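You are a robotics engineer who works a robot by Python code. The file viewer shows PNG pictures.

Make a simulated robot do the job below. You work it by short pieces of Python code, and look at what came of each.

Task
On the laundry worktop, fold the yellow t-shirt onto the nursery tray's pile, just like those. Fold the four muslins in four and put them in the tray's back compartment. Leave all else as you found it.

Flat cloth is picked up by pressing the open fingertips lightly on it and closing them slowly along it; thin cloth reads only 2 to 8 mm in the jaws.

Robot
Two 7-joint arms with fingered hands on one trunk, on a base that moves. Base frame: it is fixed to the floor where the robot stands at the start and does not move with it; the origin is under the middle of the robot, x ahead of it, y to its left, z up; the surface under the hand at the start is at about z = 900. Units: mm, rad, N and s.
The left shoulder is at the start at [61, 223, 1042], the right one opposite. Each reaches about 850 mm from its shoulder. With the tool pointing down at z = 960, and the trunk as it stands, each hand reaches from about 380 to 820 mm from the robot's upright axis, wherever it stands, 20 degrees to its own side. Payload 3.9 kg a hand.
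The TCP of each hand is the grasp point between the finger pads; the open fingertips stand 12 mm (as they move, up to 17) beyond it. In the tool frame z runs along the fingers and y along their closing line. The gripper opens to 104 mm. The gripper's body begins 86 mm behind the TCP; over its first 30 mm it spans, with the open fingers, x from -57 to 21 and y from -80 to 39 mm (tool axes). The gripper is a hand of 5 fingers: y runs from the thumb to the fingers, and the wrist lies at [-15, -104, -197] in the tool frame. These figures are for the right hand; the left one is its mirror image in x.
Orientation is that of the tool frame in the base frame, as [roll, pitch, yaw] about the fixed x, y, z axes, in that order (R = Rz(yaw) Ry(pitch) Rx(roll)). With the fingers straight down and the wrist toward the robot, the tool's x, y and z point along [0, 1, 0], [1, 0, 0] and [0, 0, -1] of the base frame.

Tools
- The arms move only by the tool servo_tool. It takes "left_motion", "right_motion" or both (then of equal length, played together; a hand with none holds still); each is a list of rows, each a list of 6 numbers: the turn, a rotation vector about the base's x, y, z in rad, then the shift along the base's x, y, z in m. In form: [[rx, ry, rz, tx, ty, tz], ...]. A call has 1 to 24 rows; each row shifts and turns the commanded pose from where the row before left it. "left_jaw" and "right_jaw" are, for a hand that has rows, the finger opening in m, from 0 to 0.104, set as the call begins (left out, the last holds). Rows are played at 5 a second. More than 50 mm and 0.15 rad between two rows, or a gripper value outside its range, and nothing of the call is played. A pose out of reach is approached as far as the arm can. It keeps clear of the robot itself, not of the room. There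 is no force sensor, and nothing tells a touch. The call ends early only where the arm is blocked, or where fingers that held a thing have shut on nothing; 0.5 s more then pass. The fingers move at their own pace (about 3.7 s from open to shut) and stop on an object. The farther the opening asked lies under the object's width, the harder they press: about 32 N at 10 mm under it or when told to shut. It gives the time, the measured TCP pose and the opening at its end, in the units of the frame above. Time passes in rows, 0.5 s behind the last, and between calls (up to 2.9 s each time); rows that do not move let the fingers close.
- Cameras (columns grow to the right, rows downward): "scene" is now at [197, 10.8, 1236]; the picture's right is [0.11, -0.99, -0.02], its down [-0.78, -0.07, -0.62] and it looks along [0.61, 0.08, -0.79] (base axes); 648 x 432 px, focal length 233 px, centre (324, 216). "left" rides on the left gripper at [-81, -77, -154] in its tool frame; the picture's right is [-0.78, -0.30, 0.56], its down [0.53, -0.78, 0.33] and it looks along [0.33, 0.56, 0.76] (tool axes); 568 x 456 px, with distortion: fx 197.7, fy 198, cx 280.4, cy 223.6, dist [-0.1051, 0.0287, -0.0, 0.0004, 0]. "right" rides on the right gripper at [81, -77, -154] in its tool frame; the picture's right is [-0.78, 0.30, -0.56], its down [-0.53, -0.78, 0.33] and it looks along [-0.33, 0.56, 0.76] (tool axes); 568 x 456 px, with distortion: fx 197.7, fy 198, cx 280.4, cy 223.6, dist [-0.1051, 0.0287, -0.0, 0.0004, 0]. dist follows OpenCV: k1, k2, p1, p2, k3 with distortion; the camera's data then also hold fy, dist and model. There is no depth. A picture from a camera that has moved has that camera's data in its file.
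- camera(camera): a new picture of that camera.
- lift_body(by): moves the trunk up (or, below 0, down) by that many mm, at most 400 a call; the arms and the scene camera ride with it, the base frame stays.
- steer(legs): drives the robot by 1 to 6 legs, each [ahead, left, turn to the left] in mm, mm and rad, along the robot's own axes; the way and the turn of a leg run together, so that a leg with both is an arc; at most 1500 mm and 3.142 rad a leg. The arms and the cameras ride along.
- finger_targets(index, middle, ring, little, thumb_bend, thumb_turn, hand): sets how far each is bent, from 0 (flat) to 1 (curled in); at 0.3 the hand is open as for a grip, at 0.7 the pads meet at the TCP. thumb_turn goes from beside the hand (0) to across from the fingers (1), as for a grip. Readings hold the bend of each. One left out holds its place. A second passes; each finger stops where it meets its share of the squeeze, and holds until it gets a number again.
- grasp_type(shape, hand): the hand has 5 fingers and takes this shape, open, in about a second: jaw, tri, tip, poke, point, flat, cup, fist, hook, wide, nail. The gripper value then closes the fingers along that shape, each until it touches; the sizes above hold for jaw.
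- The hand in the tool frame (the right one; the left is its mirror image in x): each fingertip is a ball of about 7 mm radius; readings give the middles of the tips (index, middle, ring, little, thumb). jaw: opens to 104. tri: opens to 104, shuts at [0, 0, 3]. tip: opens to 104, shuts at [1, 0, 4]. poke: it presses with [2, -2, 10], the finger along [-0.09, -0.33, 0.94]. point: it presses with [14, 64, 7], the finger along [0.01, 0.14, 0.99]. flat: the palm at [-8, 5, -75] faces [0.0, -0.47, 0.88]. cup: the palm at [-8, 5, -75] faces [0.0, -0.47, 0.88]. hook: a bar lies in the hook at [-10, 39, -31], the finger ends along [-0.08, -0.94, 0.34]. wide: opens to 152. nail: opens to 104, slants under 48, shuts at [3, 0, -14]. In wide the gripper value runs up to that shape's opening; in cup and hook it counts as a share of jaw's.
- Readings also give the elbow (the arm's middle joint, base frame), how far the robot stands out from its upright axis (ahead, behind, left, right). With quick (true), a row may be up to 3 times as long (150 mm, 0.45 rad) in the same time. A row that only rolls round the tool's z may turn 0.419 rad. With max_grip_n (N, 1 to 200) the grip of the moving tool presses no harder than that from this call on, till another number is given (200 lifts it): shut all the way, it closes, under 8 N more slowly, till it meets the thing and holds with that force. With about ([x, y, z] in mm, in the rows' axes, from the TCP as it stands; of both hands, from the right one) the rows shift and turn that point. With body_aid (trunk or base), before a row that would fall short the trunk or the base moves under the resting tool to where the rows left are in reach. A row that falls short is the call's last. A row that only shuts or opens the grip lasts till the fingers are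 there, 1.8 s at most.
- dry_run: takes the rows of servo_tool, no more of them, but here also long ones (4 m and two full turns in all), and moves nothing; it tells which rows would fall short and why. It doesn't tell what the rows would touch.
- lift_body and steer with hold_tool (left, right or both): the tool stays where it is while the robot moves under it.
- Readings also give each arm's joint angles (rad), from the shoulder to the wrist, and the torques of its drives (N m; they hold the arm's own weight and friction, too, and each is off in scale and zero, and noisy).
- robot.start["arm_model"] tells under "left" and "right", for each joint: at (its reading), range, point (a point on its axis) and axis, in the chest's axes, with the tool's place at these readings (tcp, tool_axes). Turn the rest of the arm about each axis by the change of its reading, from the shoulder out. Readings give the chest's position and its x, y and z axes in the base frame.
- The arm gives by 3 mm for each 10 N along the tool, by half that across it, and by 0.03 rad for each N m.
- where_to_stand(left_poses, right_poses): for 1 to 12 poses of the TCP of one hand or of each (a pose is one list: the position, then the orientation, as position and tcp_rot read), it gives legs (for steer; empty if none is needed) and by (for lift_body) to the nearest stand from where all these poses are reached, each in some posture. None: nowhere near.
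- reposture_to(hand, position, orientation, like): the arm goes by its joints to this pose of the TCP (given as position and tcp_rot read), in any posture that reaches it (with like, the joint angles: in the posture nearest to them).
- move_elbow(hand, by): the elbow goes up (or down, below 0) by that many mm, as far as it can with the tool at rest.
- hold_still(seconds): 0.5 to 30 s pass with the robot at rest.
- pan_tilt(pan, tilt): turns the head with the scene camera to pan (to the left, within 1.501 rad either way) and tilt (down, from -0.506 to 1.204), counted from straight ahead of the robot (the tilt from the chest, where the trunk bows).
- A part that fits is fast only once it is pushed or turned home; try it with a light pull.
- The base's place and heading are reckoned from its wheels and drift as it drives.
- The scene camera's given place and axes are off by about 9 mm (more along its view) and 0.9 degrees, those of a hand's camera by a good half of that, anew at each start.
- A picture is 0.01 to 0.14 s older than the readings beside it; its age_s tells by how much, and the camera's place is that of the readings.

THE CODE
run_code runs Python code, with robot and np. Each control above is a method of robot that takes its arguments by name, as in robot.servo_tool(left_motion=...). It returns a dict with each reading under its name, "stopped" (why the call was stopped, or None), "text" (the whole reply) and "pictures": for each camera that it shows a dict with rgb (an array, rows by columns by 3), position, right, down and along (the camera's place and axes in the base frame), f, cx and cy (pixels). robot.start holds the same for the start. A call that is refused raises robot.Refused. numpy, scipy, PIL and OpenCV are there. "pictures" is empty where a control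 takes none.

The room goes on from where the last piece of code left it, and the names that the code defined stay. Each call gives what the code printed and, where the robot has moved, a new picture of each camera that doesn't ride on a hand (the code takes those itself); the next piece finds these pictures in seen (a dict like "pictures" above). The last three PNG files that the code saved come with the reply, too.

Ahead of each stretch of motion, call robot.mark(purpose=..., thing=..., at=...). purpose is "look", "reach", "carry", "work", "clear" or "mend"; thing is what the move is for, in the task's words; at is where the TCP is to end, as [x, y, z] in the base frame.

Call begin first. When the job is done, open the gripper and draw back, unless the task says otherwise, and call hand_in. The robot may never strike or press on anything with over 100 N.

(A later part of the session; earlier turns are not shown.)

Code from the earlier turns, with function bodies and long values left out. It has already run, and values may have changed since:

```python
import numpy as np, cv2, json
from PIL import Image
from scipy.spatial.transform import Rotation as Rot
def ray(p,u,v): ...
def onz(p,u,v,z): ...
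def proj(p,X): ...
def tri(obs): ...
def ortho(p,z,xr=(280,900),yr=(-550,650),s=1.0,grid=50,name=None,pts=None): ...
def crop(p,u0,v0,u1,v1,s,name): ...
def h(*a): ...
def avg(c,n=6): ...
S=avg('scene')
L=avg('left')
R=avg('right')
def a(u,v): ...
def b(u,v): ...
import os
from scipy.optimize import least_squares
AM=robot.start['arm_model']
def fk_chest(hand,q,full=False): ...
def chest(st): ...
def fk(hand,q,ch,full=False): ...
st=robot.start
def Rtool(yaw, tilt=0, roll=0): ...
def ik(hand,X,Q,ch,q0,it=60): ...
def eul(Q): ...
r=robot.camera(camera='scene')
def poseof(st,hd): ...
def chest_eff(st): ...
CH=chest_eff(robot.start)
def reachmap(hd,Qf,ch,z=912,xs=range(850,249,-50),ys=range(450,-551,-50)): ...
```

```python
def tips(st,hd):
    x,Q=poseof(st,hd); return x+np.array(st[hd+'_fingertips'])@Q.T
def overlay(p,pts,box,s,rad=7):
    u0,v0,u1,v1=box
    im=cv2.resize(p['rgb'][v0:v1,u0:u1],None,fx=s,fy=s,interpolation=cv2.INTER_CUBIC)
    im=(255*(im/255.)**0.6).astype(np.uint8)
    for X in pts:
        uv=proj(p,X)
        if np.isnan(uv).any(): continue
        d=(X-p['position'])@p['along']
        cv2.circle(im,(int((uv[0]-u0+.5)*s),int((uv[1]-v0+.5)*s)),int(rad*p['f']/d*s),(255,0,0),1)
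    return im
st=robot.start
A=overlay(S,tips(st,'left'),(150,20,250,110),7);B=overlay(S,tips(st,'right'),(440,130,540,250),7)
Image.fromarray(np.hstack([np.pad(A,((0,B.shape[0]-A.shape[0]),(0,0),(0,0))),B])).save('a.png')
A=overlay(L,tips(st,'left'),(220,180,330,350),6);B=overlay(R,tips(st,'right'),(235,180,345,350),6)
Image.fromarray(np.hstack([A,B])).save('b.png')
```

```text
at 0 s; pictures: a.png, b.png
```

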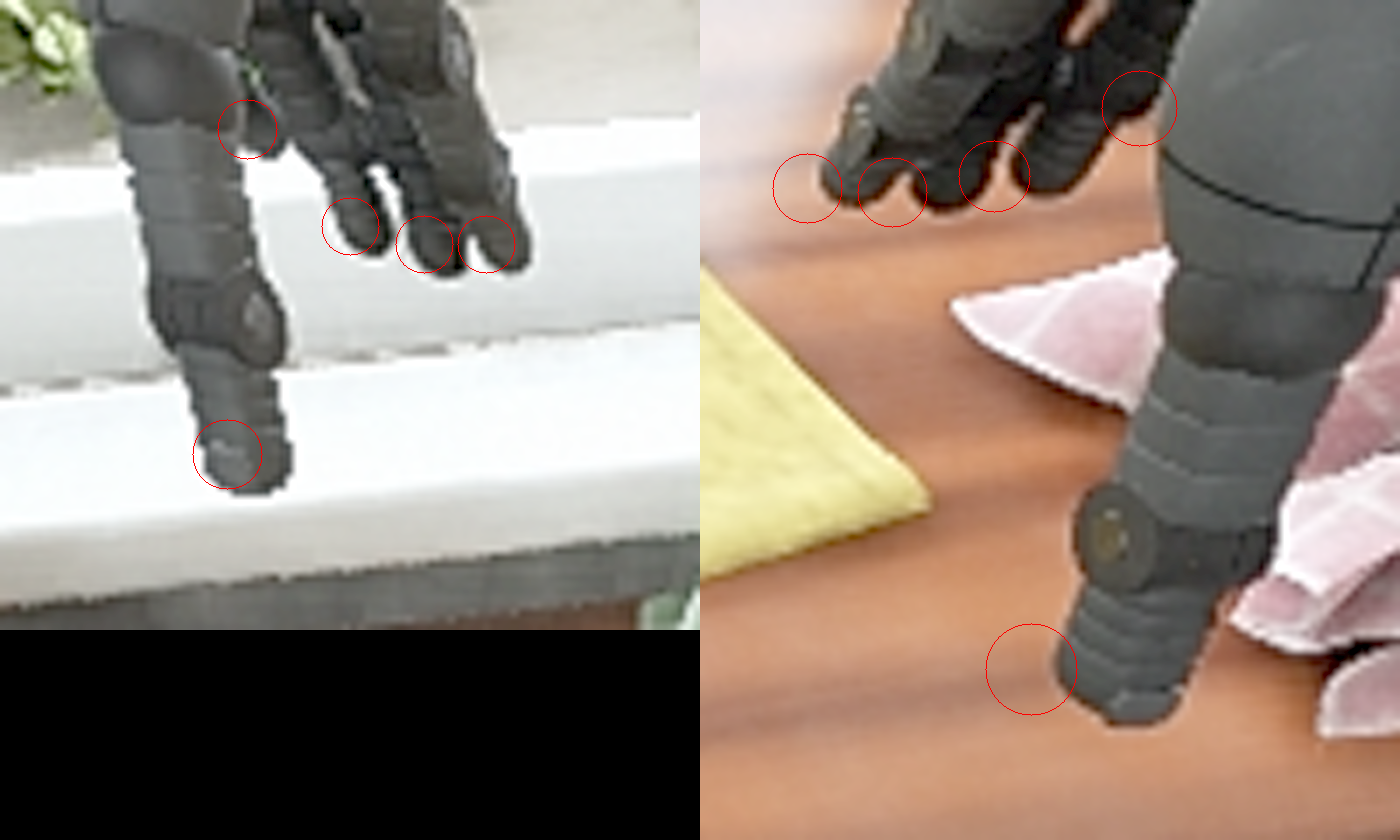

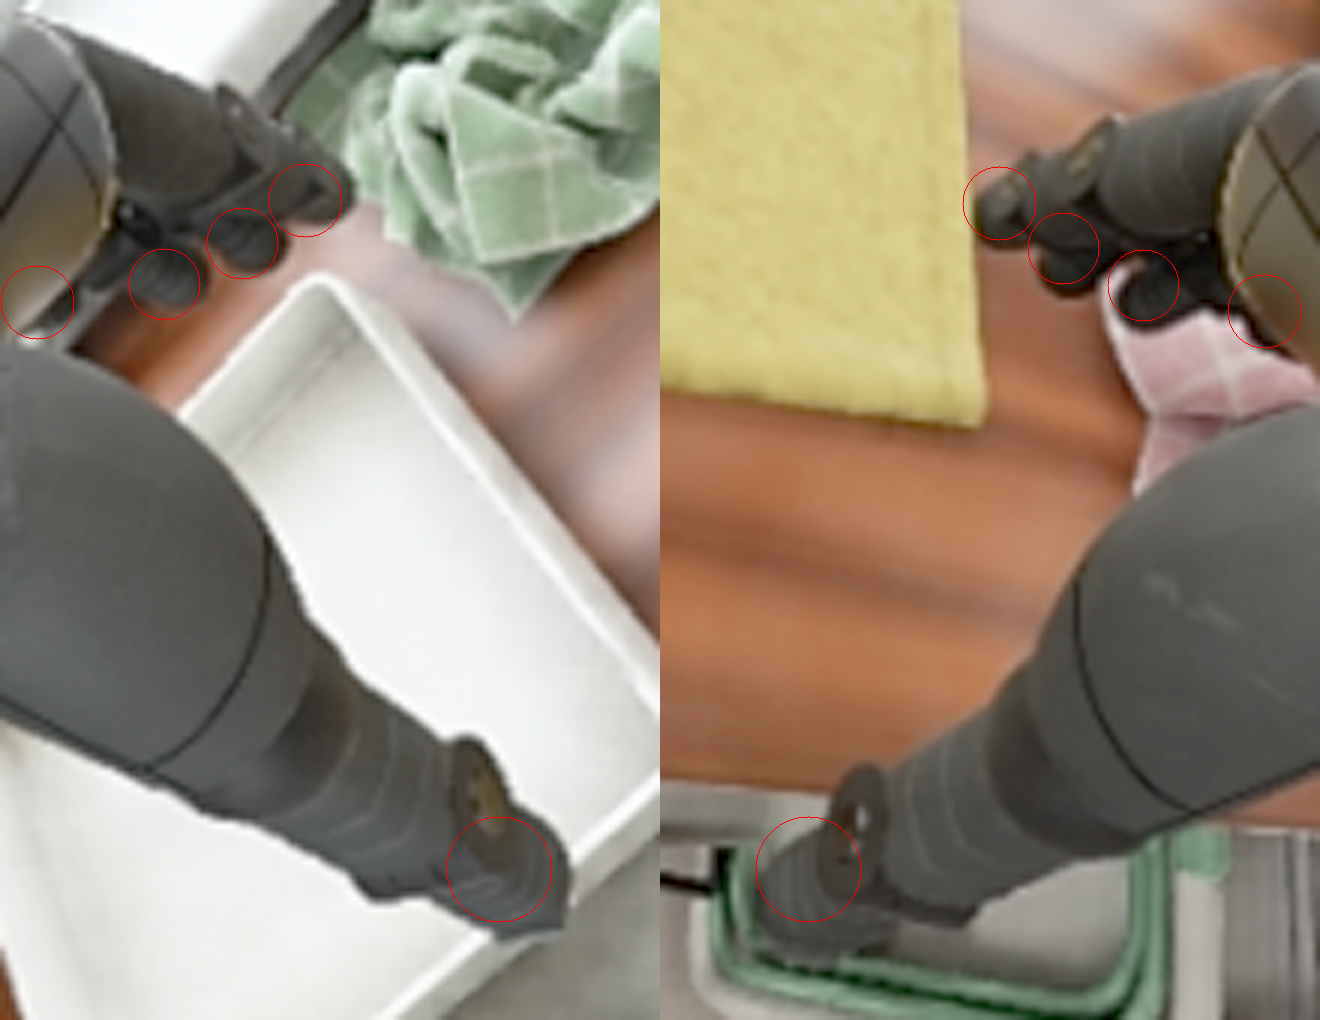

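```python
feat={'hemF':{'scene':(803,256),'left':(939,193),'right':(565,283)},
'hemN':{'scene':(945,404),'right':(578,501)},
'slvFt':{'scene':(582,261),'left':(692,389),'right':(343,122)},
'slvFl':{'scene':(648,266),'left':(776,346),'right':(409,186)},
'pitF':{'scene':(646,287),'left':(800,374),'right':(390,202)},
'colF':{'scene':(531,365),'left':(781,578),'right':(139,185)},
'colN':{'scene':(547,434),'left':(908,677),'right':(78,286)},
'slvNt':{'scene':(718,575),'right':(192,595)},
'slvNl':{'scene':(779,494),'right':(347,523)},
'pitN':{'scene':(745,466),'right':(330,472)}}
PP={'scene':S,'left':L,'right':R}
rows=[]
for c in PP:
    tiles=[]
    for k,f in feat.items():
        if c in f:
            u,v=h(*f[c]);M=np.array([[1/9,0,u-70/9],[0,1/9,v-70/9]])
            t=cv2.warpAffine(PP[c]['rgb'],M,(140,140),flags=cv2.INTER_CUBIC|cv2.WARP_INVERSE_MAP)
            cv2.drawMarker(t,(70,70),(255,0,255),cv2.MARKER_CROSS,12,1)
        else: t=np.zeros((140,140,3),np.uint8)
        tiles.append(t)
    rows.append(np.hstack(tiles))
Image.fromarray(np.vstack(rows)).save('a.png')
```

```text
at 0 s; pictures: a.png
```

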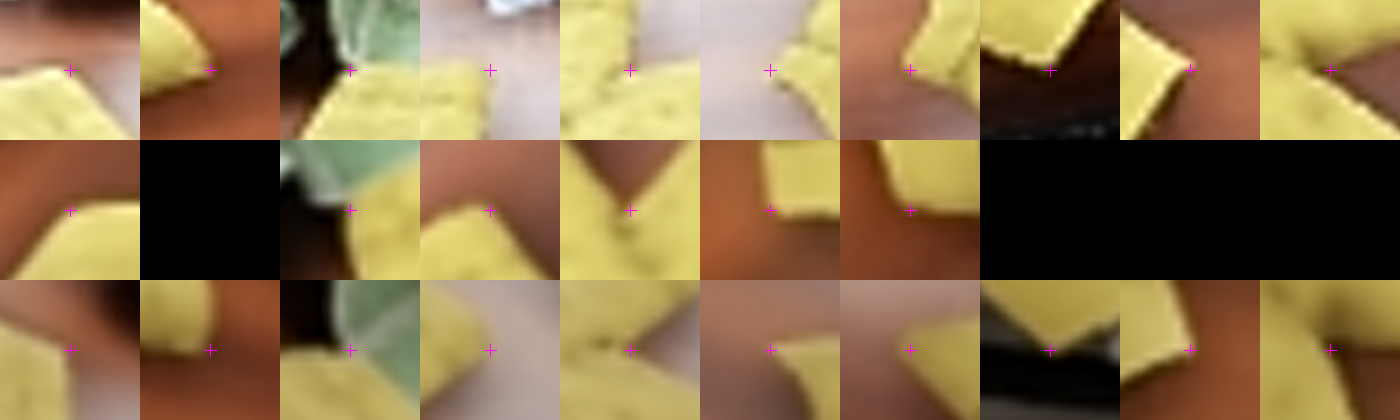

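```python
adj={('hemF','scene'):(-8,-3),('hemN','scene'):(2,0),('slvFt','scene'):(-3,-3),('slvFl','scene'):(2,-5),('pitF','scene'):(-3,3),('slvNt','scene'):(-3,-1),('slvNl','scene'):(-3,-2),('pitN','scene'):(-15,-5),('colN','scene'):(-8,-3),
('hemF','left'):(3,-8),('slvFt','left'):(-7,-7),('slvFl','left'):(-8,-12),('pitF','left'):(0,4),('colF','left'):(2,4),('colN','left'):(-12,-3),
('hemF','right'):(-3,-3),('hemN','right'):(1,6),('slvFt','right'):(-3,0),('pitF','right'):(-8,0),('pitN','right'):(3,-5),('colN','right'):(-12,-8),('colF','right'):(3,-4)}
OBS=[] # (cam, pic, u, v, kind, key/X)
for k,f in feat.items():
    for c in f:
        u,v=h(*f[c]);d=adj.get((k,c),(0,0));OBS.append((c,PP[c],u+d[0]/9,v+d[1]/9,'flat',k))
tl,tr=tips(st,'left'),tips(st,'right')
def cz(u,v,u0,v0,s): return (u0+(u+.5)/s-.5,v0+(v+.5)/s-.5)
for i,q in zip((0,1,2,4),[(503,245),(438,248),(361,228),(250,455)]): OBS.append(('scene',S,*cz(*q,150,20,7),'known',tl[i]))
for i,q in zip((0,1,2,4),[(855,175),(948,180),(1047,162),(1122,668)]): OBS.append(('scene',S,*cz(q[0]-700,q[1],440,130,7),'known',tr[i]))
for i,q in zip((0,1,2,4),[(318,192),(250,238),(170,277),(515,880)]): OBS.append(('left',L,*cz(*q,220,180,6),'known',tl[i]))
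for i,q in zip((0,1,2,4),[(1005,218),(1066,263),(1150,295),(812,900)]): OBS.append(('right',R,*cz(q[0]-660,q[1],235,180,6),'known',tr[i]))
for k,(qa,qb) in {'pc1':((884,415),(552,716)),'pc2':((634,443),(370,865)),'dl':((442,415),(200,885)),'dr':((1100,330),(672,480)),'tfr':((1140,68),(365,80))}.items():
    OBS.append(('scene',*a(*qa),'free',k));OBS.append(('left',*b(*qb),'free',k))
CORR={c:np.zeros(6) for c in PP}
def corr(p,x):
    B=np.array([p['right'],p['down'],p['along']],float).T
    U,_,Vt=np.linalg.svd(B);B=U@Vt
    B2=B@Rot.from_rotvec(x[3:]).as_matrix()
    q=dict(p);q['position']=np.array(p['position'])+B@x[:3];q['right'],q['down'],q['along']=B2.T;return q
def bundle(OBS,h0=903,hs=5):
    keys=sorted({o[5] for o in OBS if o[4]!='known'});kind={o[5]:o[4] for o in OBS if o[4]!='known'}
    X0=[]
    for k in keys:
        o=[o for o in OBS if o[4]!='known' and o[5]==k][0];X0.append(onz(o[1],o[2],o[3],903 if kind[k]=='flat' else 935))
    cams=['scene','left','right']
    def res(x):
        r=[];X=x[19:].reshape(-1,3)
        for c,p,u,v,kd,k in OBS:
            i=cams.index(c);q=corr(p,x[6*i:6*i+6]*[1,1,1,.001,.001,.001])
            Y=k if kd=='known' else X[keys.index(k)]
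            r+=list((proj(q,Y)-[u,v])/(1.3 if kd=='known' else 0.7))
        for j,k in enumerate(keys):
            if kind[k]=='flat': r.append((X[j,2]-x[18])/1.0)
        r+=list(x[:6]/[5,5,8,9,9,9])+list(x[6:12]/[3,3,4,5,5,5])+list(x[12:18]/[3,3,4,5,5,5])+[(x[18]-h0)/hs]
        return np.array(r)
    s=least_squares(res,np.r_[np.zeros(18),h0,np.ravel(X0)],loss='soft_l1')
    x=s.x;print('rms',np.sqrt(np.mean(s.fun**2)),'h',x[18]);print(x[:18].reshape(3,6).round(1))
    return {c:x[6*i:6*i+6]*[1,1,1,.001,.001,.001] for i,c in enumerate(cams)},dict(zip(keys,x[19:].reshape(-1,3).round(1))),s
CORR,PT,sol=bundle(OBS)
for k in PT: print(k,PT[k])
print(sol.fun[:2*len(OBS)].round(1))
def pic(c,n=4): 
    p=avg(c,n);q=corr(p,CORR[c]);q['raw']=p;return q
Sc,Lc,Rc=[corr(PP[c],CORR[c]) for c in ('scene','left','right')]
o=[ortho(p,903,xr=(280,950),grid=0) for p in (Sc,Lc,Rc)]
Image.fromarray(np.dstack([cv2.cvtColor(i,cv2.COLOR_RGB2GRAY) for i in o])).save('a.png')
ortho(Sc,903,xr=(200,1050),yr=(-700,700),name='b.png');
```

```text
rms 0.5059082545252354 h 904.992158247788
[[-9.2 -0.5  4.8  1.3  2.   9.8]
 [-1.7 -0.   2.4 -1.3 -2.1 -8.2]
 [ 0.5 -2.8 -0.4  1.7 -6.9  2.2]]
colF [531.6 183.7 904.9]
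colN [447.6 147.4 904.8]
dl [471.4 497.8 940.5]
dr [539.4 269.  937.9]
hemF [ 753.7 -107.1  904.8]
hemN [ 509.8 -214.9  905. ]
pc1 [489.3 336.3 934.9]
pc2 [464.1 417.4 939.3]
pitF [672.9  80.3 905. ]
pitN [426.2 -27.9 905. ]
slvFl [714.1  80.  905.4]
slvFt [725.3 165.7 905.1]
slvNl [401.  -55.6 905. ]
slvNt [329.5  -7.6 905. ]
tfr [736.2 325.6 938.8]
[-1.1 -0.4  0.2 -0.3 -0.1  0.4  0.3  0.  -0.2 -0.2  0.9 -0.  -0.5  0.2
 -0.2  0.2  0.3  1.7 -0.5  0.7  1.4 -0.2 -0.1 -0.3  0.1 -0.1 -0.2  0.2
 -0.8  0.6  0.6 -0.6  0.  -0.4  0.  -0.4  0.2 -0.6 -0.4  0.2 -0.2  0.
  0.1  0.1 -0.2  0.   0.2  0.1  0.5  0.4 -0.2 -0.5 -0.2 -0.4  0.1 -0.6
  0.2 -0.4 -0.4 -0.1  0.5  0.3 -0.2  0.1  0.4  0.2 -1.1 -0.5 -0.1  0.7
  0.3  0.3  0.4  0.6 -0.5 -0.4 -0.   0.3  0.4  0.2 -0.1  0.7  0.3 -1.4
 -0.3  0.   0.2 -0.2 -0.1 -0.   0.1 -0.1  0.7  0.2 -0.9  0.4  0.4 -0.1
 -0.2  0.3 -0.3  0.1  0.2 -0.2]
at 0 s; pictures: a.png, b.png
```

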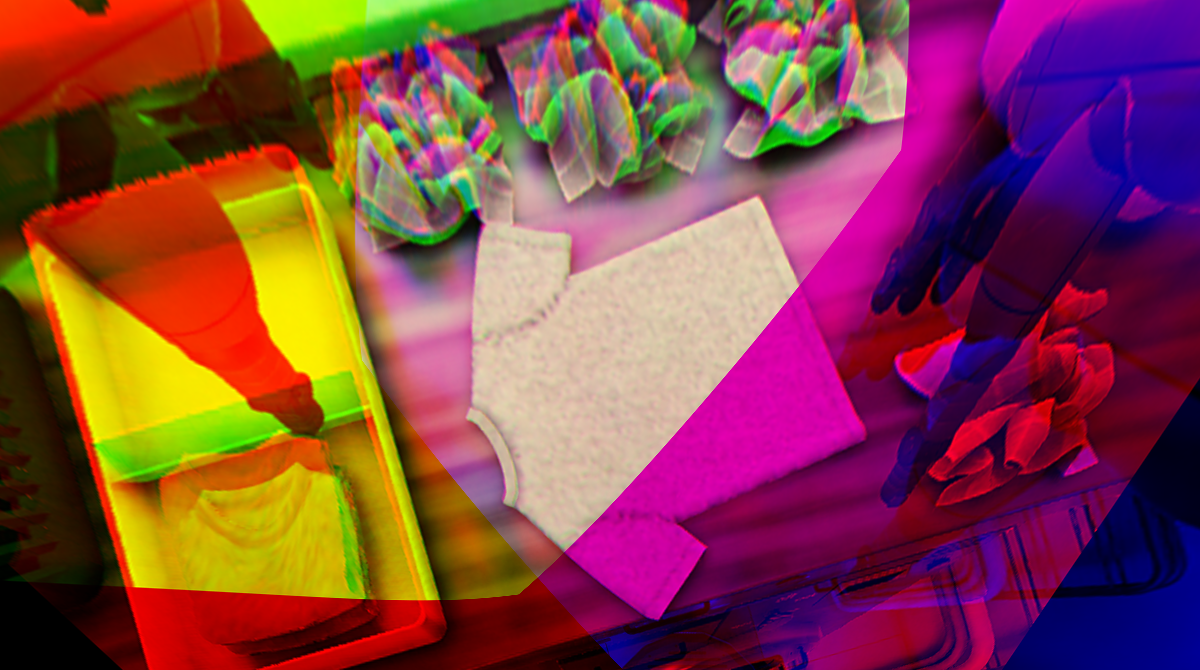

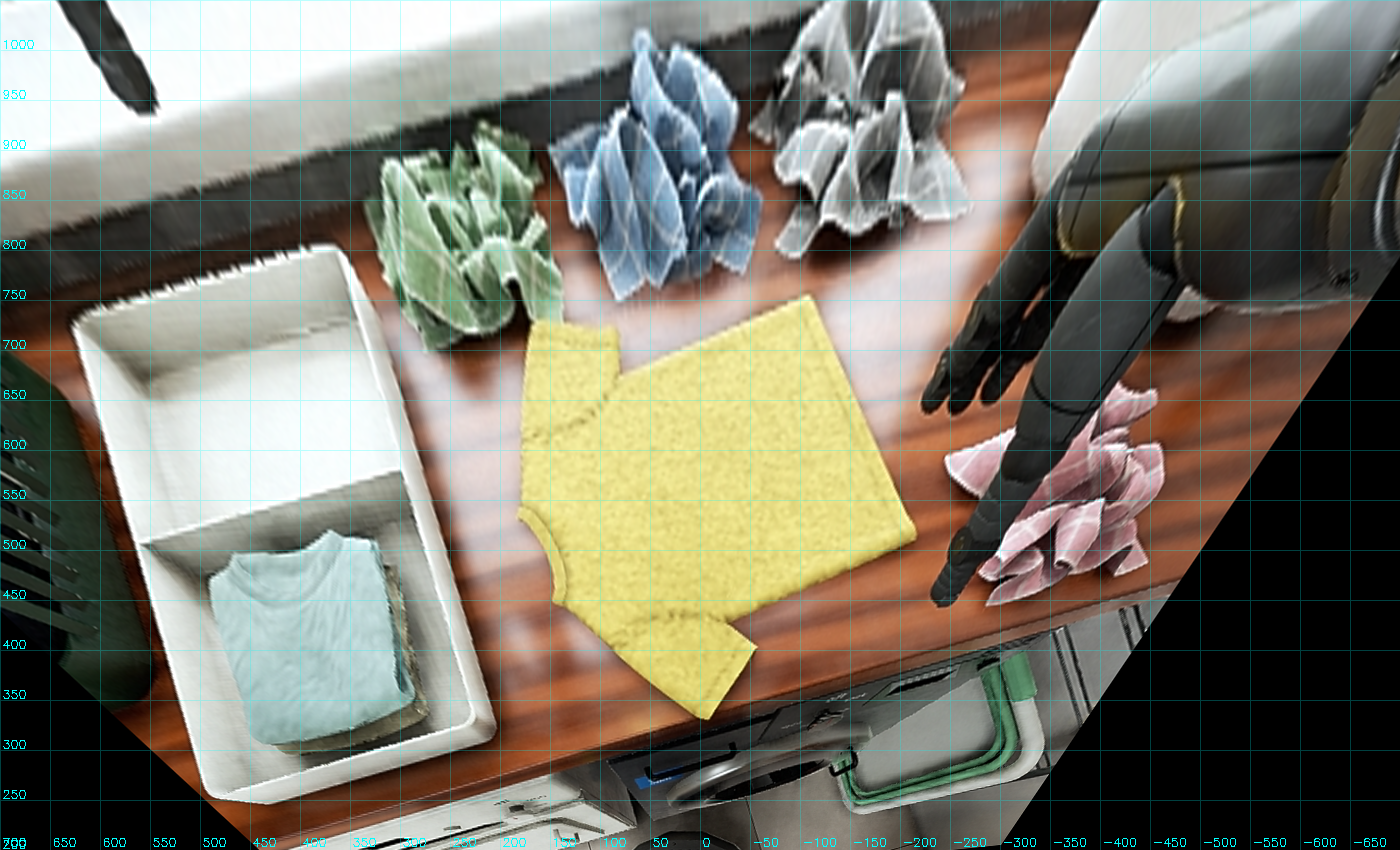

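```python
from scipy.interpolate import CubicSpline,PchipInterpolator
from scipy.spatial.transform import RotationSpline,Slerp
ST=dict(robot.start)
CMD={hd:poseof(ST,hd) for hd in ('left','right')}
def upd(r):
    for k,v in r.items():
        if k not in ('pictures',): ST[k]=v
def yawof(Q): return np.degrees(np.arctan2(Q[1,1],Q[0,1]))
def show():
    for hd in ('left','right'):
        x,Q=poseof(ST,hd)
        print(hd,'pos',x,'err',(x-CMD[hd][0]).round(1),'rot err',np.degrees(Rot.from_matrix(Q@CMD[hd][1].T).as_rotvec()).round(1),'yaw %.0f'%yawof(Q),'w',ST[hd+'_grip_width'],'tipz',(tips(ST,hd)[:,2]-7).round(1),'q',np.round(ST[hd+'_joint angles'],2))
    print('clock',ST['clock'],'stopped',ST['stopped'])
def sample(start,wps,ts,n,ease=True):
    # wps: list of (pos,Q); ts: their times in (0,1]
    T=np.r_[0,ts];Xs=np.array([start[0]]+[w[0] for w in wps],float);Qs=Rot.from_matrix([start[1]]+[w[1] for w in wps])
    u=np.arange(1,n+1)/n
    if ease:
        k=0.2;vm=1/(1-k)
        u=np.where(u<k,vm*u*u/(2*k),np.where(u>1-k,1-vm*(1-u)**2/(2*k),vm*(u-k/2)))
    u=np.clip(u,0,1)
    X=PchipInterpolator(T,Xs)(u) if len(T)>2 else Xs[0]+np.outer(u,Xs[1]-Xs[0])
    Q=Slerp(T,Qs)(u).as_matrix()
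    return list(zip(X,Q))
def torows(start,ps):
    rows=[];x,Q=start
    for X,Qn in ps:
        rows.append([float(v) for v in np.r_[Rot.from_matrix(Qn@Q.T).as_rotvec(),(X-x)/1000]]);x,Q=X,Qn
    return rows
def plan(left=None,right=None,step=40,rstep=0.13,n=None,ts=None,ease=True,start=None):
    start=start or CMD
    W={hd:w for hd,w in (('left',left),('right',right)) if w is not None}
    m=max(len(w) for w in W.values())
    def cost(hd):
        pr=start[hd];c=[]
        for w in W[hd]:
            c.append(max(np.linalg.norm(np.array(w[0])-pr[0])/step,Rot.from_matrix(w[1]@pr[1].T).magnitude()/rstep,0.05));pr=(np.array(w[0],float),w[1])
        return np.array(c)
    cs={hd:cost(hd) for hd in W}
    if all(len(w)==m for w in W.values()):
        c=np.max(list(cs.values()),0);cs={hd:c for hd in W}
    N=n or max(2,int(np.ceil(max(c.sum() for c in cs.values())*(1.2 if ease else 1))))
    while True:
        ps={hd:sample(start[hd],W[hd],ts if ts is not None else np.cumsum(cs[hd])/cs[hd].sum(),N,ease) for hd in W}
        rows={hd:torows(start[hd],ps[hd]) for hd in W}
        if all(np.linalg.norm(r[:3])<0.148 and np.linalg.norm(r[3:])<0.0495 for hd in W for r in rows[hd]): break
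        N+=1
    return ps,rows
def dry(*pl):
    # dry-run several chained plans, thinned to 24 rows
    seq={'left':[],'right':[]};cur=dict(CMD)
    for ps,rows in pl:
        N=len(next(iter(ps.values())))
        for hd in seq:
            seq[hd]+=ps.get(hd,[cur[hd]]*N);cur[hd]=seq[hd][-1]
    N=len(seq['left']);idx=np.unique(np.round(np.linspace(0,N-1,min(N,24)+ (1 if N>24 else 0))).astype(int))[-24:]
    used=[hd for hd in seq if any(hd in ps for ps,_ in pl)]
    r=robot.dry_run(**{hd+'_motion':torows(CMD[hd],[seq[hd][i] for i in idx]) for hd in used})
    t=r['text'];print('DRY',len(idx),'rows:',' | '.join(l for l in t.split('\n') if 'fingertips at' not in l))
    return t.startswith('every row is in reach')
def endof(pl,start=None):
    e=dict(start or CMD)
    for hd in pl[0]: e[hd]=pl[0][hd][-1]
    return e
def play(pl,lj=None,rj=None,quiet=False,**kw):
    ps,rows=pl;N=len(next(iter(rows.values())));k=int(np.ceil(N/24));cuts=np.linspace(0,N,k+1).round().astype(int)
    for i in range(k):
        args={hd+'_motion':rows[hd][cuts[i]:cuts[i+1]] for hd in rows}
        if i==0:
            if lj is not None: args['left_jaw']=lj/1000
            if rj is not None: args['right_jaw']=rj/1000
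        r=robot.servo_tool(**args,**kw);upd(r)
        for hd in rows: CMD[hd]=ps[hd][cuts[i+1]-1]
        if r['stopped']:
            print('STOPPED',r['text'][:600]);show()
            for hd in rows: CMD[hd]=poseof(ST,hd)
            return False
    if not quiet: show()
    return True
def jaws(lj=None,rj=None,n=1,**kw):
    ps={hd:[CMD[hd]]*n for hd,j in (('left',lj),('right',rj)) if j is not None}
    return play((ps,{hd:[[0.]*6]*n for hd in ps}),lj,rj,**kw)
def rv(axis,deg): 
    axis=np.array(axis,float);return Rot.from_rotvec(axis/np.linalg.norm(axis)*np.radians(deg)).as_matrix()
O=np.array([489.6,165.6,0]);sv=np.array([0.3992,-0.9169,0]);nv=np.array([0.9169,0.3992,0]);ez=np.array([0,0,1.])
def SP(s,w,z): return O+s*sv+w*nv+z*ez
QL=Rtool(-66.5);QR=Rtool(113.5)
p1=plan(left=[(SP(100,-150,1010),Rtool(-50)),(SP(113,-189,945),QL)],right=[(SP(325,-135,1000),Rtool(85)),(SP(328,-124,945),QR)])
print(len(p1[1]['left']))
e=endof(p1)
p2=plan(left=[(SP(113,-189,914),QL)],right=[(SP(328,-124,914),QR)],start=e);e=endof(p2,e)
p3=plan(left=[(SP(113,-80,1000),rv(-sv,20)@QL),(SP(113,25,935),rv(-sv,35)@QL)],right=[(SP(328,-85,950),rv(-sv,20)@QR),(SP(328,-40,935),rv(-sv,35)@QR)],start=e)
dry(p1);dry(p1,p2,p3)
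```

```text
19
DRY 19 rows: every row is in reach
DRY 24 rows: right hand would fall short: row 22, 23, 24 (row 22: joint 6 at its end (1 is at the shoulder); short by 15.0 mm and 0.087 rad; no clear posture reaches the last pose from here; it does with the base 100.0 mm ahead and 0.0 to the left; with body_aid the robot looks for a place from which the rows are in reach)
at 0 s; pictures: scene
```

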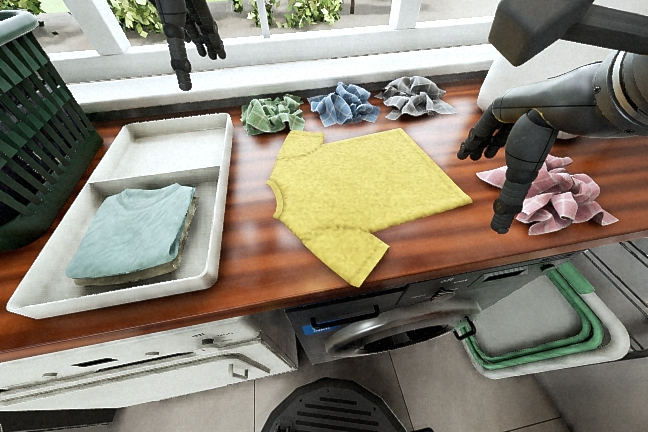

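```python
robot.mark(purpose='reach',thing='yellow t-shirt, near sleeve and hem corner',at=[float(v) for v in SP(113,-189,914)])
play(p1,lj=32,rj=32)
print(ST['left_fingertips'],ST['right_fingertips'],ST['left_joint torques'],ST['right_joint torques'])
def big(p,name,s=2,pts=None,box=None):
    rgb=p['rgb'];u0=v0=0
    if box: u0,v0,u1,v1=box;rgb=rgb[v0:v1,u0:u1]
    im=cv2.resize(rgb,None,fx=s,fy=s,interpolation=cv2.INTER_CUBIC)
    for X in (pts if pts is not None else []):
        uv=proj(p,X)
        if not np.isnan(uv).any(): cv2.drawMarker(im,(int((uv[0]-u0+.5)*s),int((uv[1]-v0+.5)*s)),(255,0,255),cv2.MARKER_CROSS,10,1)
    if name: Image.fromarray(im).save(name)
    return im
L1=pic('left');R1=pic('right')
def drop(hd,z=903): 
    t=tips(ST,hd).copy();t[:,2]=z;return list(t[[0,1,4]])
big(L1,'a.png',pts=drop('left')+list(PT.values()));big(R1,'b.png',pts=drop('right')+list(PT.values()));
```

```text
left pos [359.5 -13.6 943.7] err [-1.9 -0.1 -1.3] rot err [-0.2 -0.3  0.1] yaw -66 w 30.8 tipz [933.3 932.4 936.9 948.5 933.1] q [ 1.78  0.55 -1.2   2.29  1.46 -1.31  0.62]
right pos [ 505.4 -185.7  944. ] err [-1.4 -1.1 -1. ] rot err [ 0.2  0.1 -0.2] yaw 113 w 32.0 tipz [932.7 932.7 937.2 948.3 933.8] q [ 1.72  0.78 -1.18  1.49  2.13 -1.69 -1.14]
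clock 5.0 stopped None
[[-6.2, 23.1, 3.5], [10.6, 23.2, 4.5], [27.4, 24.4, 0.0], [41.9, 26.7, -11.5], [0.4, -24.9, 3.5]] [[5.5, 23.0, 4.4], [-11.1, 23.5, 4.4], [-26.9, 24.0, -0.1], [-42.3, 26.0, -11.2], [0.1, -24.4, 3.1]] [12.74, -1.42, 6.02, -1.3, -0.43, 0.42, 0.01] [15.92, 0.01, 7.41, 0.06, 0.55, 0.24, 0.11]
at 5 s; pictures: scene, a.png, b.png
```

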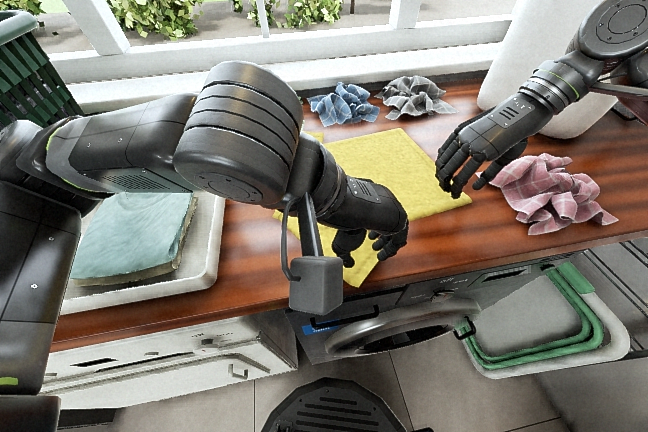

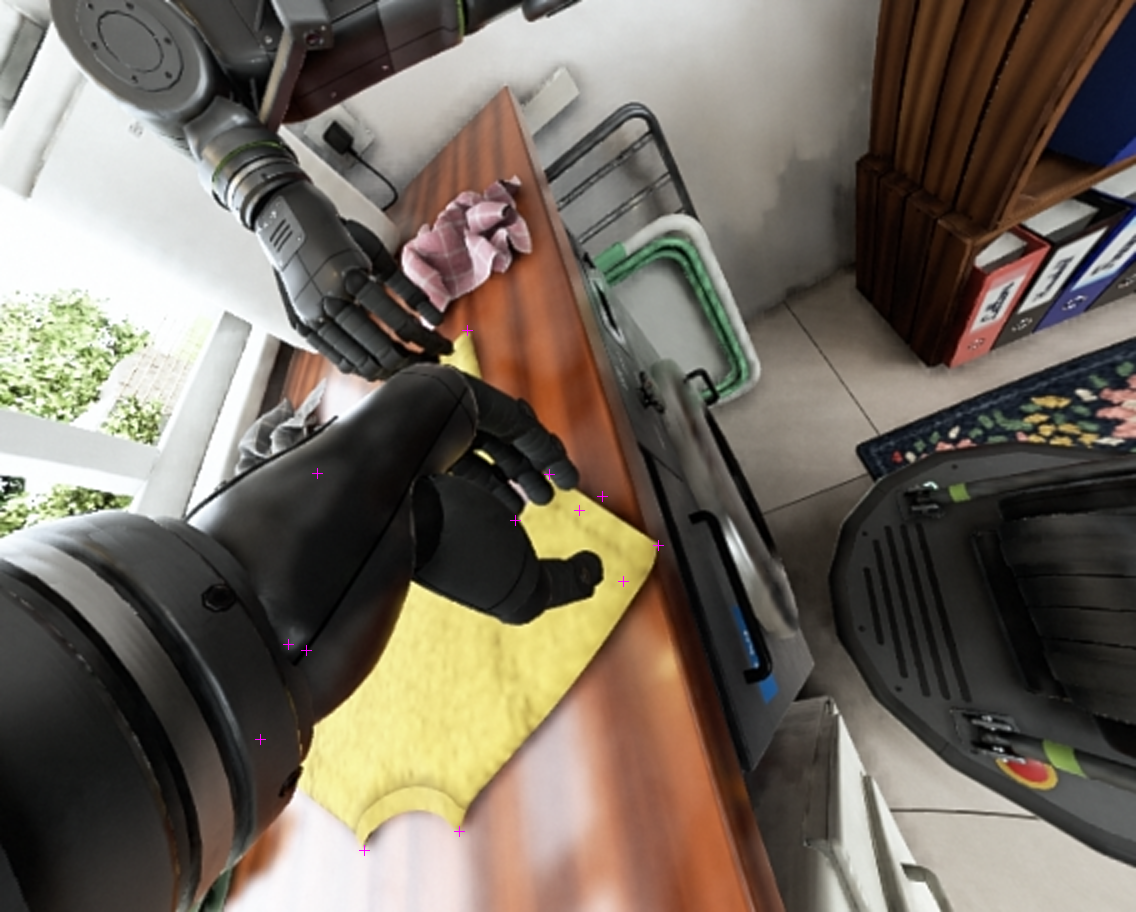

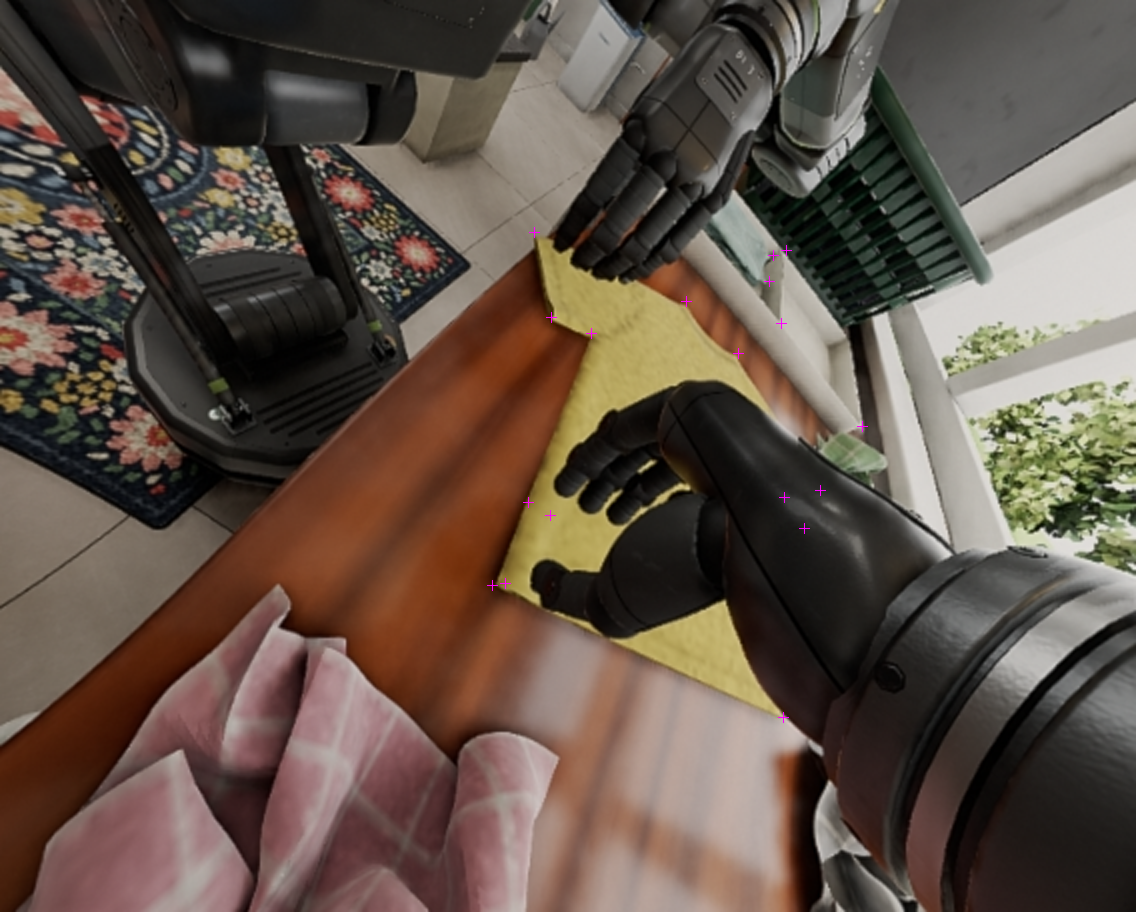

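```python
def tiles(p,pts,s=9,n=180):
    out=[]
    for X in pts:
        u,v=proj(p,X);M=np.array([[1/s,0,u-n/2/s],[0,1/s,v-n/2/s]])
        t=cv2.warpAffine(p['rgb'],M,(n,n),flags=cv2.INTER_CUBIC|cv2.WARP_INVERSE_MAP)
        cv2.drawMarker(t,(n//2,n//2),(255,0,255),cv2.MARKER_CROSS,12,1);out.append(t)
    return np.hstack(out)
kl=['slvNt','slvNl','colN','colF','hemN'];kr=['hemN','slvNl','pitN','slvNt','colN']
Image.fromarray(np.vstack([tiles(L1,[PT[k] for k in kl]),tiles(R1,[PT[k] for k in kr])])).save('a.png')
```

```text
at 5 s; pictures: a.png
```

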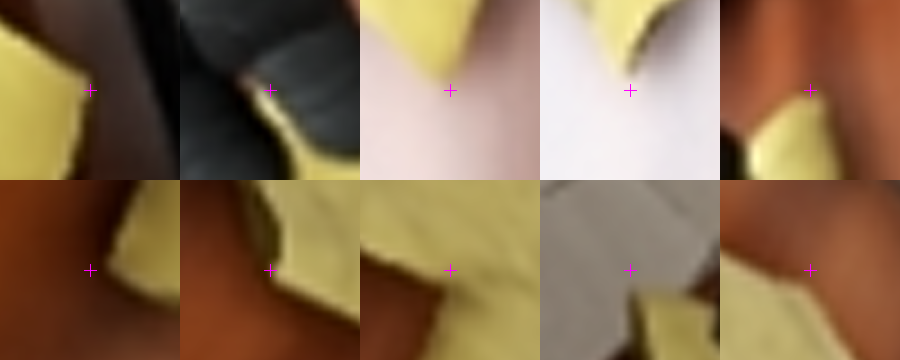

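```python
def addobs(c,p,k,du,dv,kind='flat',s=9):
    u,v=proj(p,PT[k]);OBS.append((c,p['raw'],u+du/s,v+dv/s,kind,k))
for k,d in {'slvNt':(0,-11),'colN':(0,-4),'colF':(-3,-8),'hemN':(8,-2)}.items(): addobs('left',L1,k,*d)
for k,d in {'hemN':(14,4),'slvNl':(3,10),'pitN':(-4,18),'slvNt':(4,20)}.items(): addobs('right',R1,k,*d)
CORR,PT,sol=bundle(OBS)
for k in PT: print(k,PT[k],(PT[k]-O)@sv,(PT[k]-O)@nv)
```

```text
rms 0.5466681203277752 h 904.4394591874478
[[ -8.   -0.    5.5   3.   -0.6   8.4]
 [ -1.9   0.5   2.7  -1.4  -4.2 -11.9]
 [ -0.3  -2.4  -0.    5.6  -4.2   1.1]]
colF [532.2 184.  904.4] 0.13496000000000427 46.40522000000003
colN [448.1 147.6 904.1] -0.06259999999999977 -45.23695
dl [470.8 497.7 940.6] -312.00745000000006 115.3366
dr [539.6 269.4 937.7] -75.21421999999998 87.28196
hemF [ 756.1 -106.6  904.3] 355.96698 135.69161000000003
hemN [ 510.6 -214.   905. ] 356.43844 -132.28142
pc1 [489.2 336.5 934.7] -156.85789000000003 67.85651999999997
pc2 [463.7 417.3 939.2] -241.12301000000005 76.73092999999997
pitF [674.2  81.1 904.4] 151.17037000000002 135.52734
pitN [427.3 -28.1 903.9] 152.73336999999998 -134.44791
slvFl [715.7  80.9 904.9] 167.92055 173.49885000000003
slvFt [726.5 166.9 904.7] 93.37850999999998 217.73256999999998
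slvNl [401.9 -55.7 904.6] 167.90013 -168.75509000000005
slvNt [330.4  -8.1 904.3] 95.71288999999997 -215.31152000000003
tfr [736.1 326.6 939.1] -49.218100000000035 290.28705
at 5 s; pictures: none, as the robot has not moved
```

```python
play(plan(left=[(SP(112,-182,914),QL)],right=[(SP(326,-122,914),QR)],step=8))
print(ST['left_fingertips'],ST['right_fingertips'],ST['left_joint torques'],ST['right_joint torques'])
def hands(name='a.png',box=(200,170,370,340),s=4):
    global Lp,Rp
    Lp=pic('left');Rp=pic('right')
    A=big(Lp,None,s,box=(box[0]+15,box[1],box[2]+15,box[3]));B=big(Rp,None,s,box=(box[0]-15,box[1],box[2]-15,box[3]))
    im=np.hstack([A,B]);Image.fromarray((255*(im/255.)**0.75).astype(np.uint8)).save(name)
hands()
```

```text
left pos [365.2  -9.8 913.6] err [-2.2 -0.1 -0.4] rot err [-0.3 -0.3  0.1] yaw -66 w 30.8 tipz [903.2 902.3 906.8 918.4 903.6] q [ 1.71  0.57 -1.24  2.31  1.37 -1.28  0.6 ]
right pos [ 506.3 -183.   913.5] err [-1.6 -1.  -0.5] rot err [ 0.2  0.1 -0.2] yaw 113 w 32.0 tipz [902.2 902.2 906.7 917.8 903.3] q [ 1.66  0.79 -1.19  1.51  2.09 -1.64 -1.17]
clock 6.6 stopped None
[[-6.2, 23.1, 3.5], [10.6, 23.2, 4.5], [27.4, 24.4, 0.0], [41.9, 26.7, -11.5], [-0.3, -22.6, 2.9]] [[5.5, 23.0, 4.4], [-11.1, 23.5, 4.4], [-26.9, 24.0, -0.1], [-42.3, 26.0, -11.2], [0.1, -24.4, 3.1]] [12.66, -0.8, 5.37, -1.26, -0.29, 0.28, -0.04] [15.37, 0.35, 6.48, 0.21, 0.27, 0.15, 0.04]
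at 7 s; pictures: scene, a.png
```

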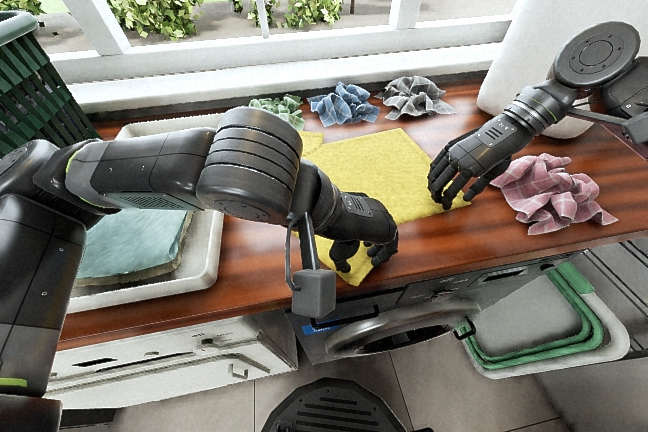

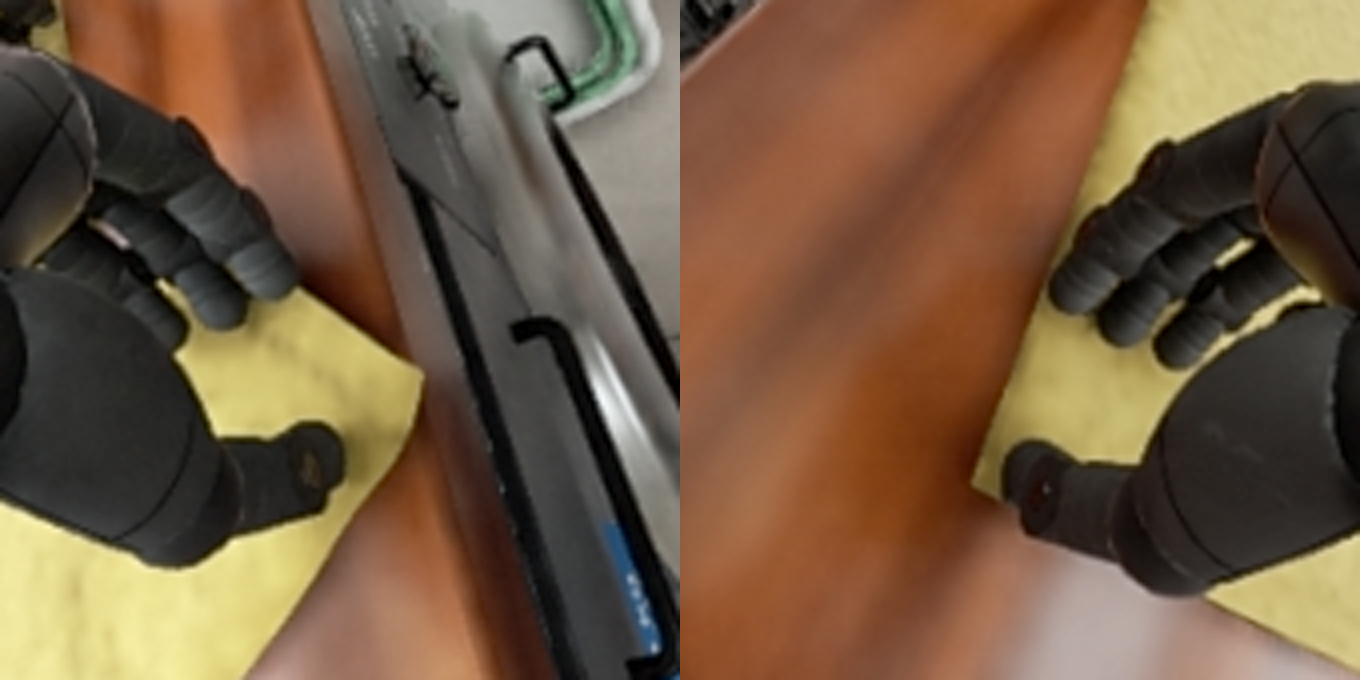

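```python
pl=plan(left=[(SP(112,-182,912.5),QL)],right=[(SP(326,-122,912.5),QR)],n=2)
for hd in pl[0]:
    pl[0][hd]+= [pl[0][hd][-1]]*5; pl[1][hd]+=[[0.]*6]*5
play(pl,lj=0,rj=0)
print(ST['left_fingertips'],ST['right_fingertips'],ST['left_joint torques'],ST['right_joint torques'])
hands()
```

```text
left pos [365.8  -9.5 913.3] err [-1.6  0.2  0.8] rot err [-0.1 -0.   0.1] yaw -66 w 0.0 tipz [902.3 902.1 905.6 918.4 902.5] q [ 1.71  0.57 -1.24  2.3   1.38 -1.28  0.59]
right pos [ 506.2 -182.4  913.7] err [-1.7 -0.4  1.2] rot err [ 0.3  0.  -0.2] yaw 113 w 0.0 tipz [902.3 902.3 906.4 919.3 903. ] q [ 1.66  0.79 -1.19  1.51  2.09 -1.64 -1.17]
clock 9.7 stopped None
[[-6.9, 3.2, 4.0], [11.5, 1.6, 4.2], [27.4, -0.6, 0.7], [42.0, 2.4, -12.1], [0.3, -7.9, 3.8]] [[6.7, 3.0, 4.4], [-8.9, 2.9, 4.4], [-27.6, -0.5, 0.4], [-41.7, 2.5, -12.5], [1.3, -7.6, 3.7]] [10.98, -1.05, 4.03, -0.34, -0.17, -0.03, 0.0] [14.3, 0.93, 6.06, 0.45, 0.14, -0.15, 0.12]
at 10 s; pictures: scene, a.png
```

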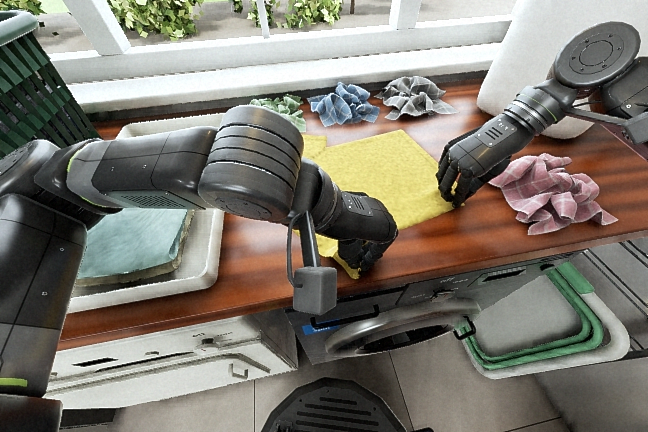

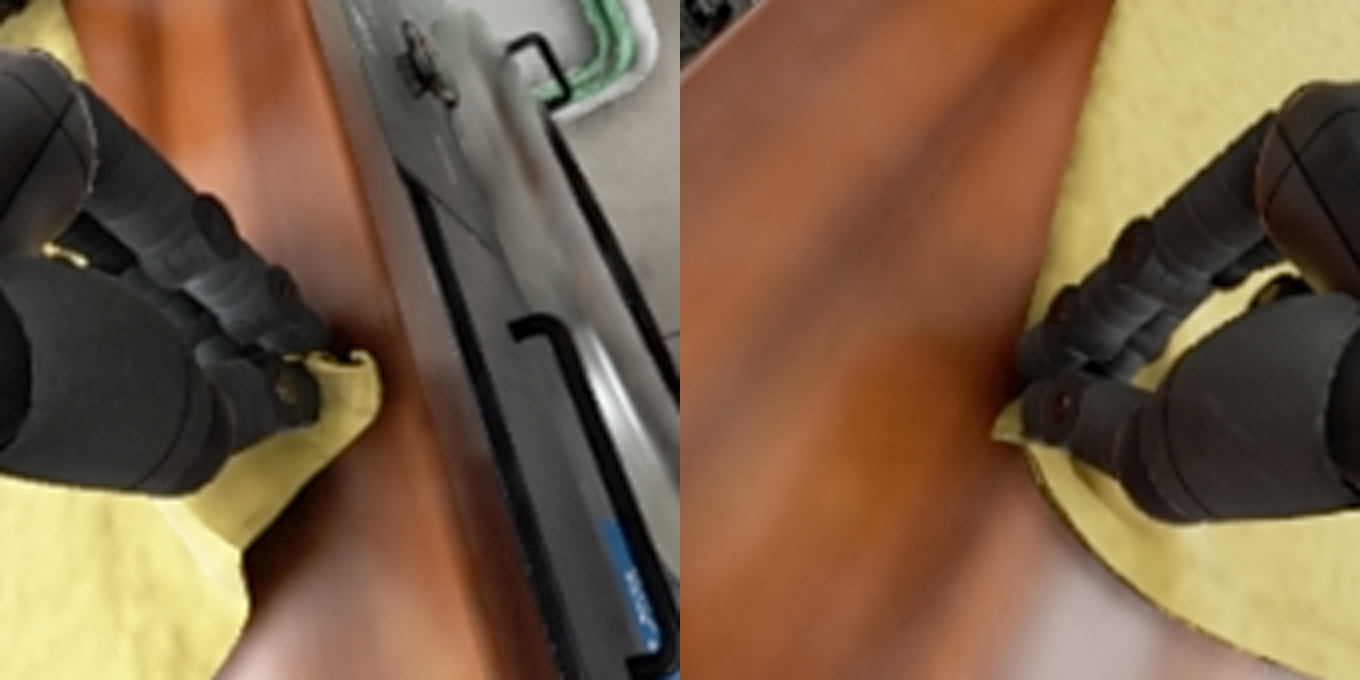

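```python
robot.mark(purpose='work',thing='yellow t-shirt, fold the near side in',at=[float(v) for v in SP(112,25,930)])
play(plan(left=[(SP(112,-170,945),rv(-sv,5)@QL),(SP(112,-140,975),rv(-sv,12)@QL)],right=[(SP(328,-116,930),rv(-sv,4)@QR),(SP(330,-103,945),rv(-sv,9)@QR)],step=20))
Lp=pic('left');Rp=pic('right');big(Lp,'a.png');big(Rp,'b.png');
```

```text
left pos [403.2   7.1 973.8] err [-2.7  0.1 -1.2] rot err [ 0.2 -0.1  0. ] yaw -66 w 0.0 tipz [964.3 960.9 960.5 970.  963.5] q [ 1.73  0.61 -1.1   2.04  1.73 -1.31  0.36]
right pos [ 525.2 -179.2  942.8] err [-1.7 -1.1 -2.2] rot err [ 0.2 -0.2 -0.2] yaw 113 w 0.0 tipz [932.5 930.1 931.2 941.8 932.3] q [ 1.76  0.64 -1.24  1.25  2.15 -1.82 -1.14]
clock 11.9 stopped None
at 12 s; pictures: scene, a.png, b.png
```

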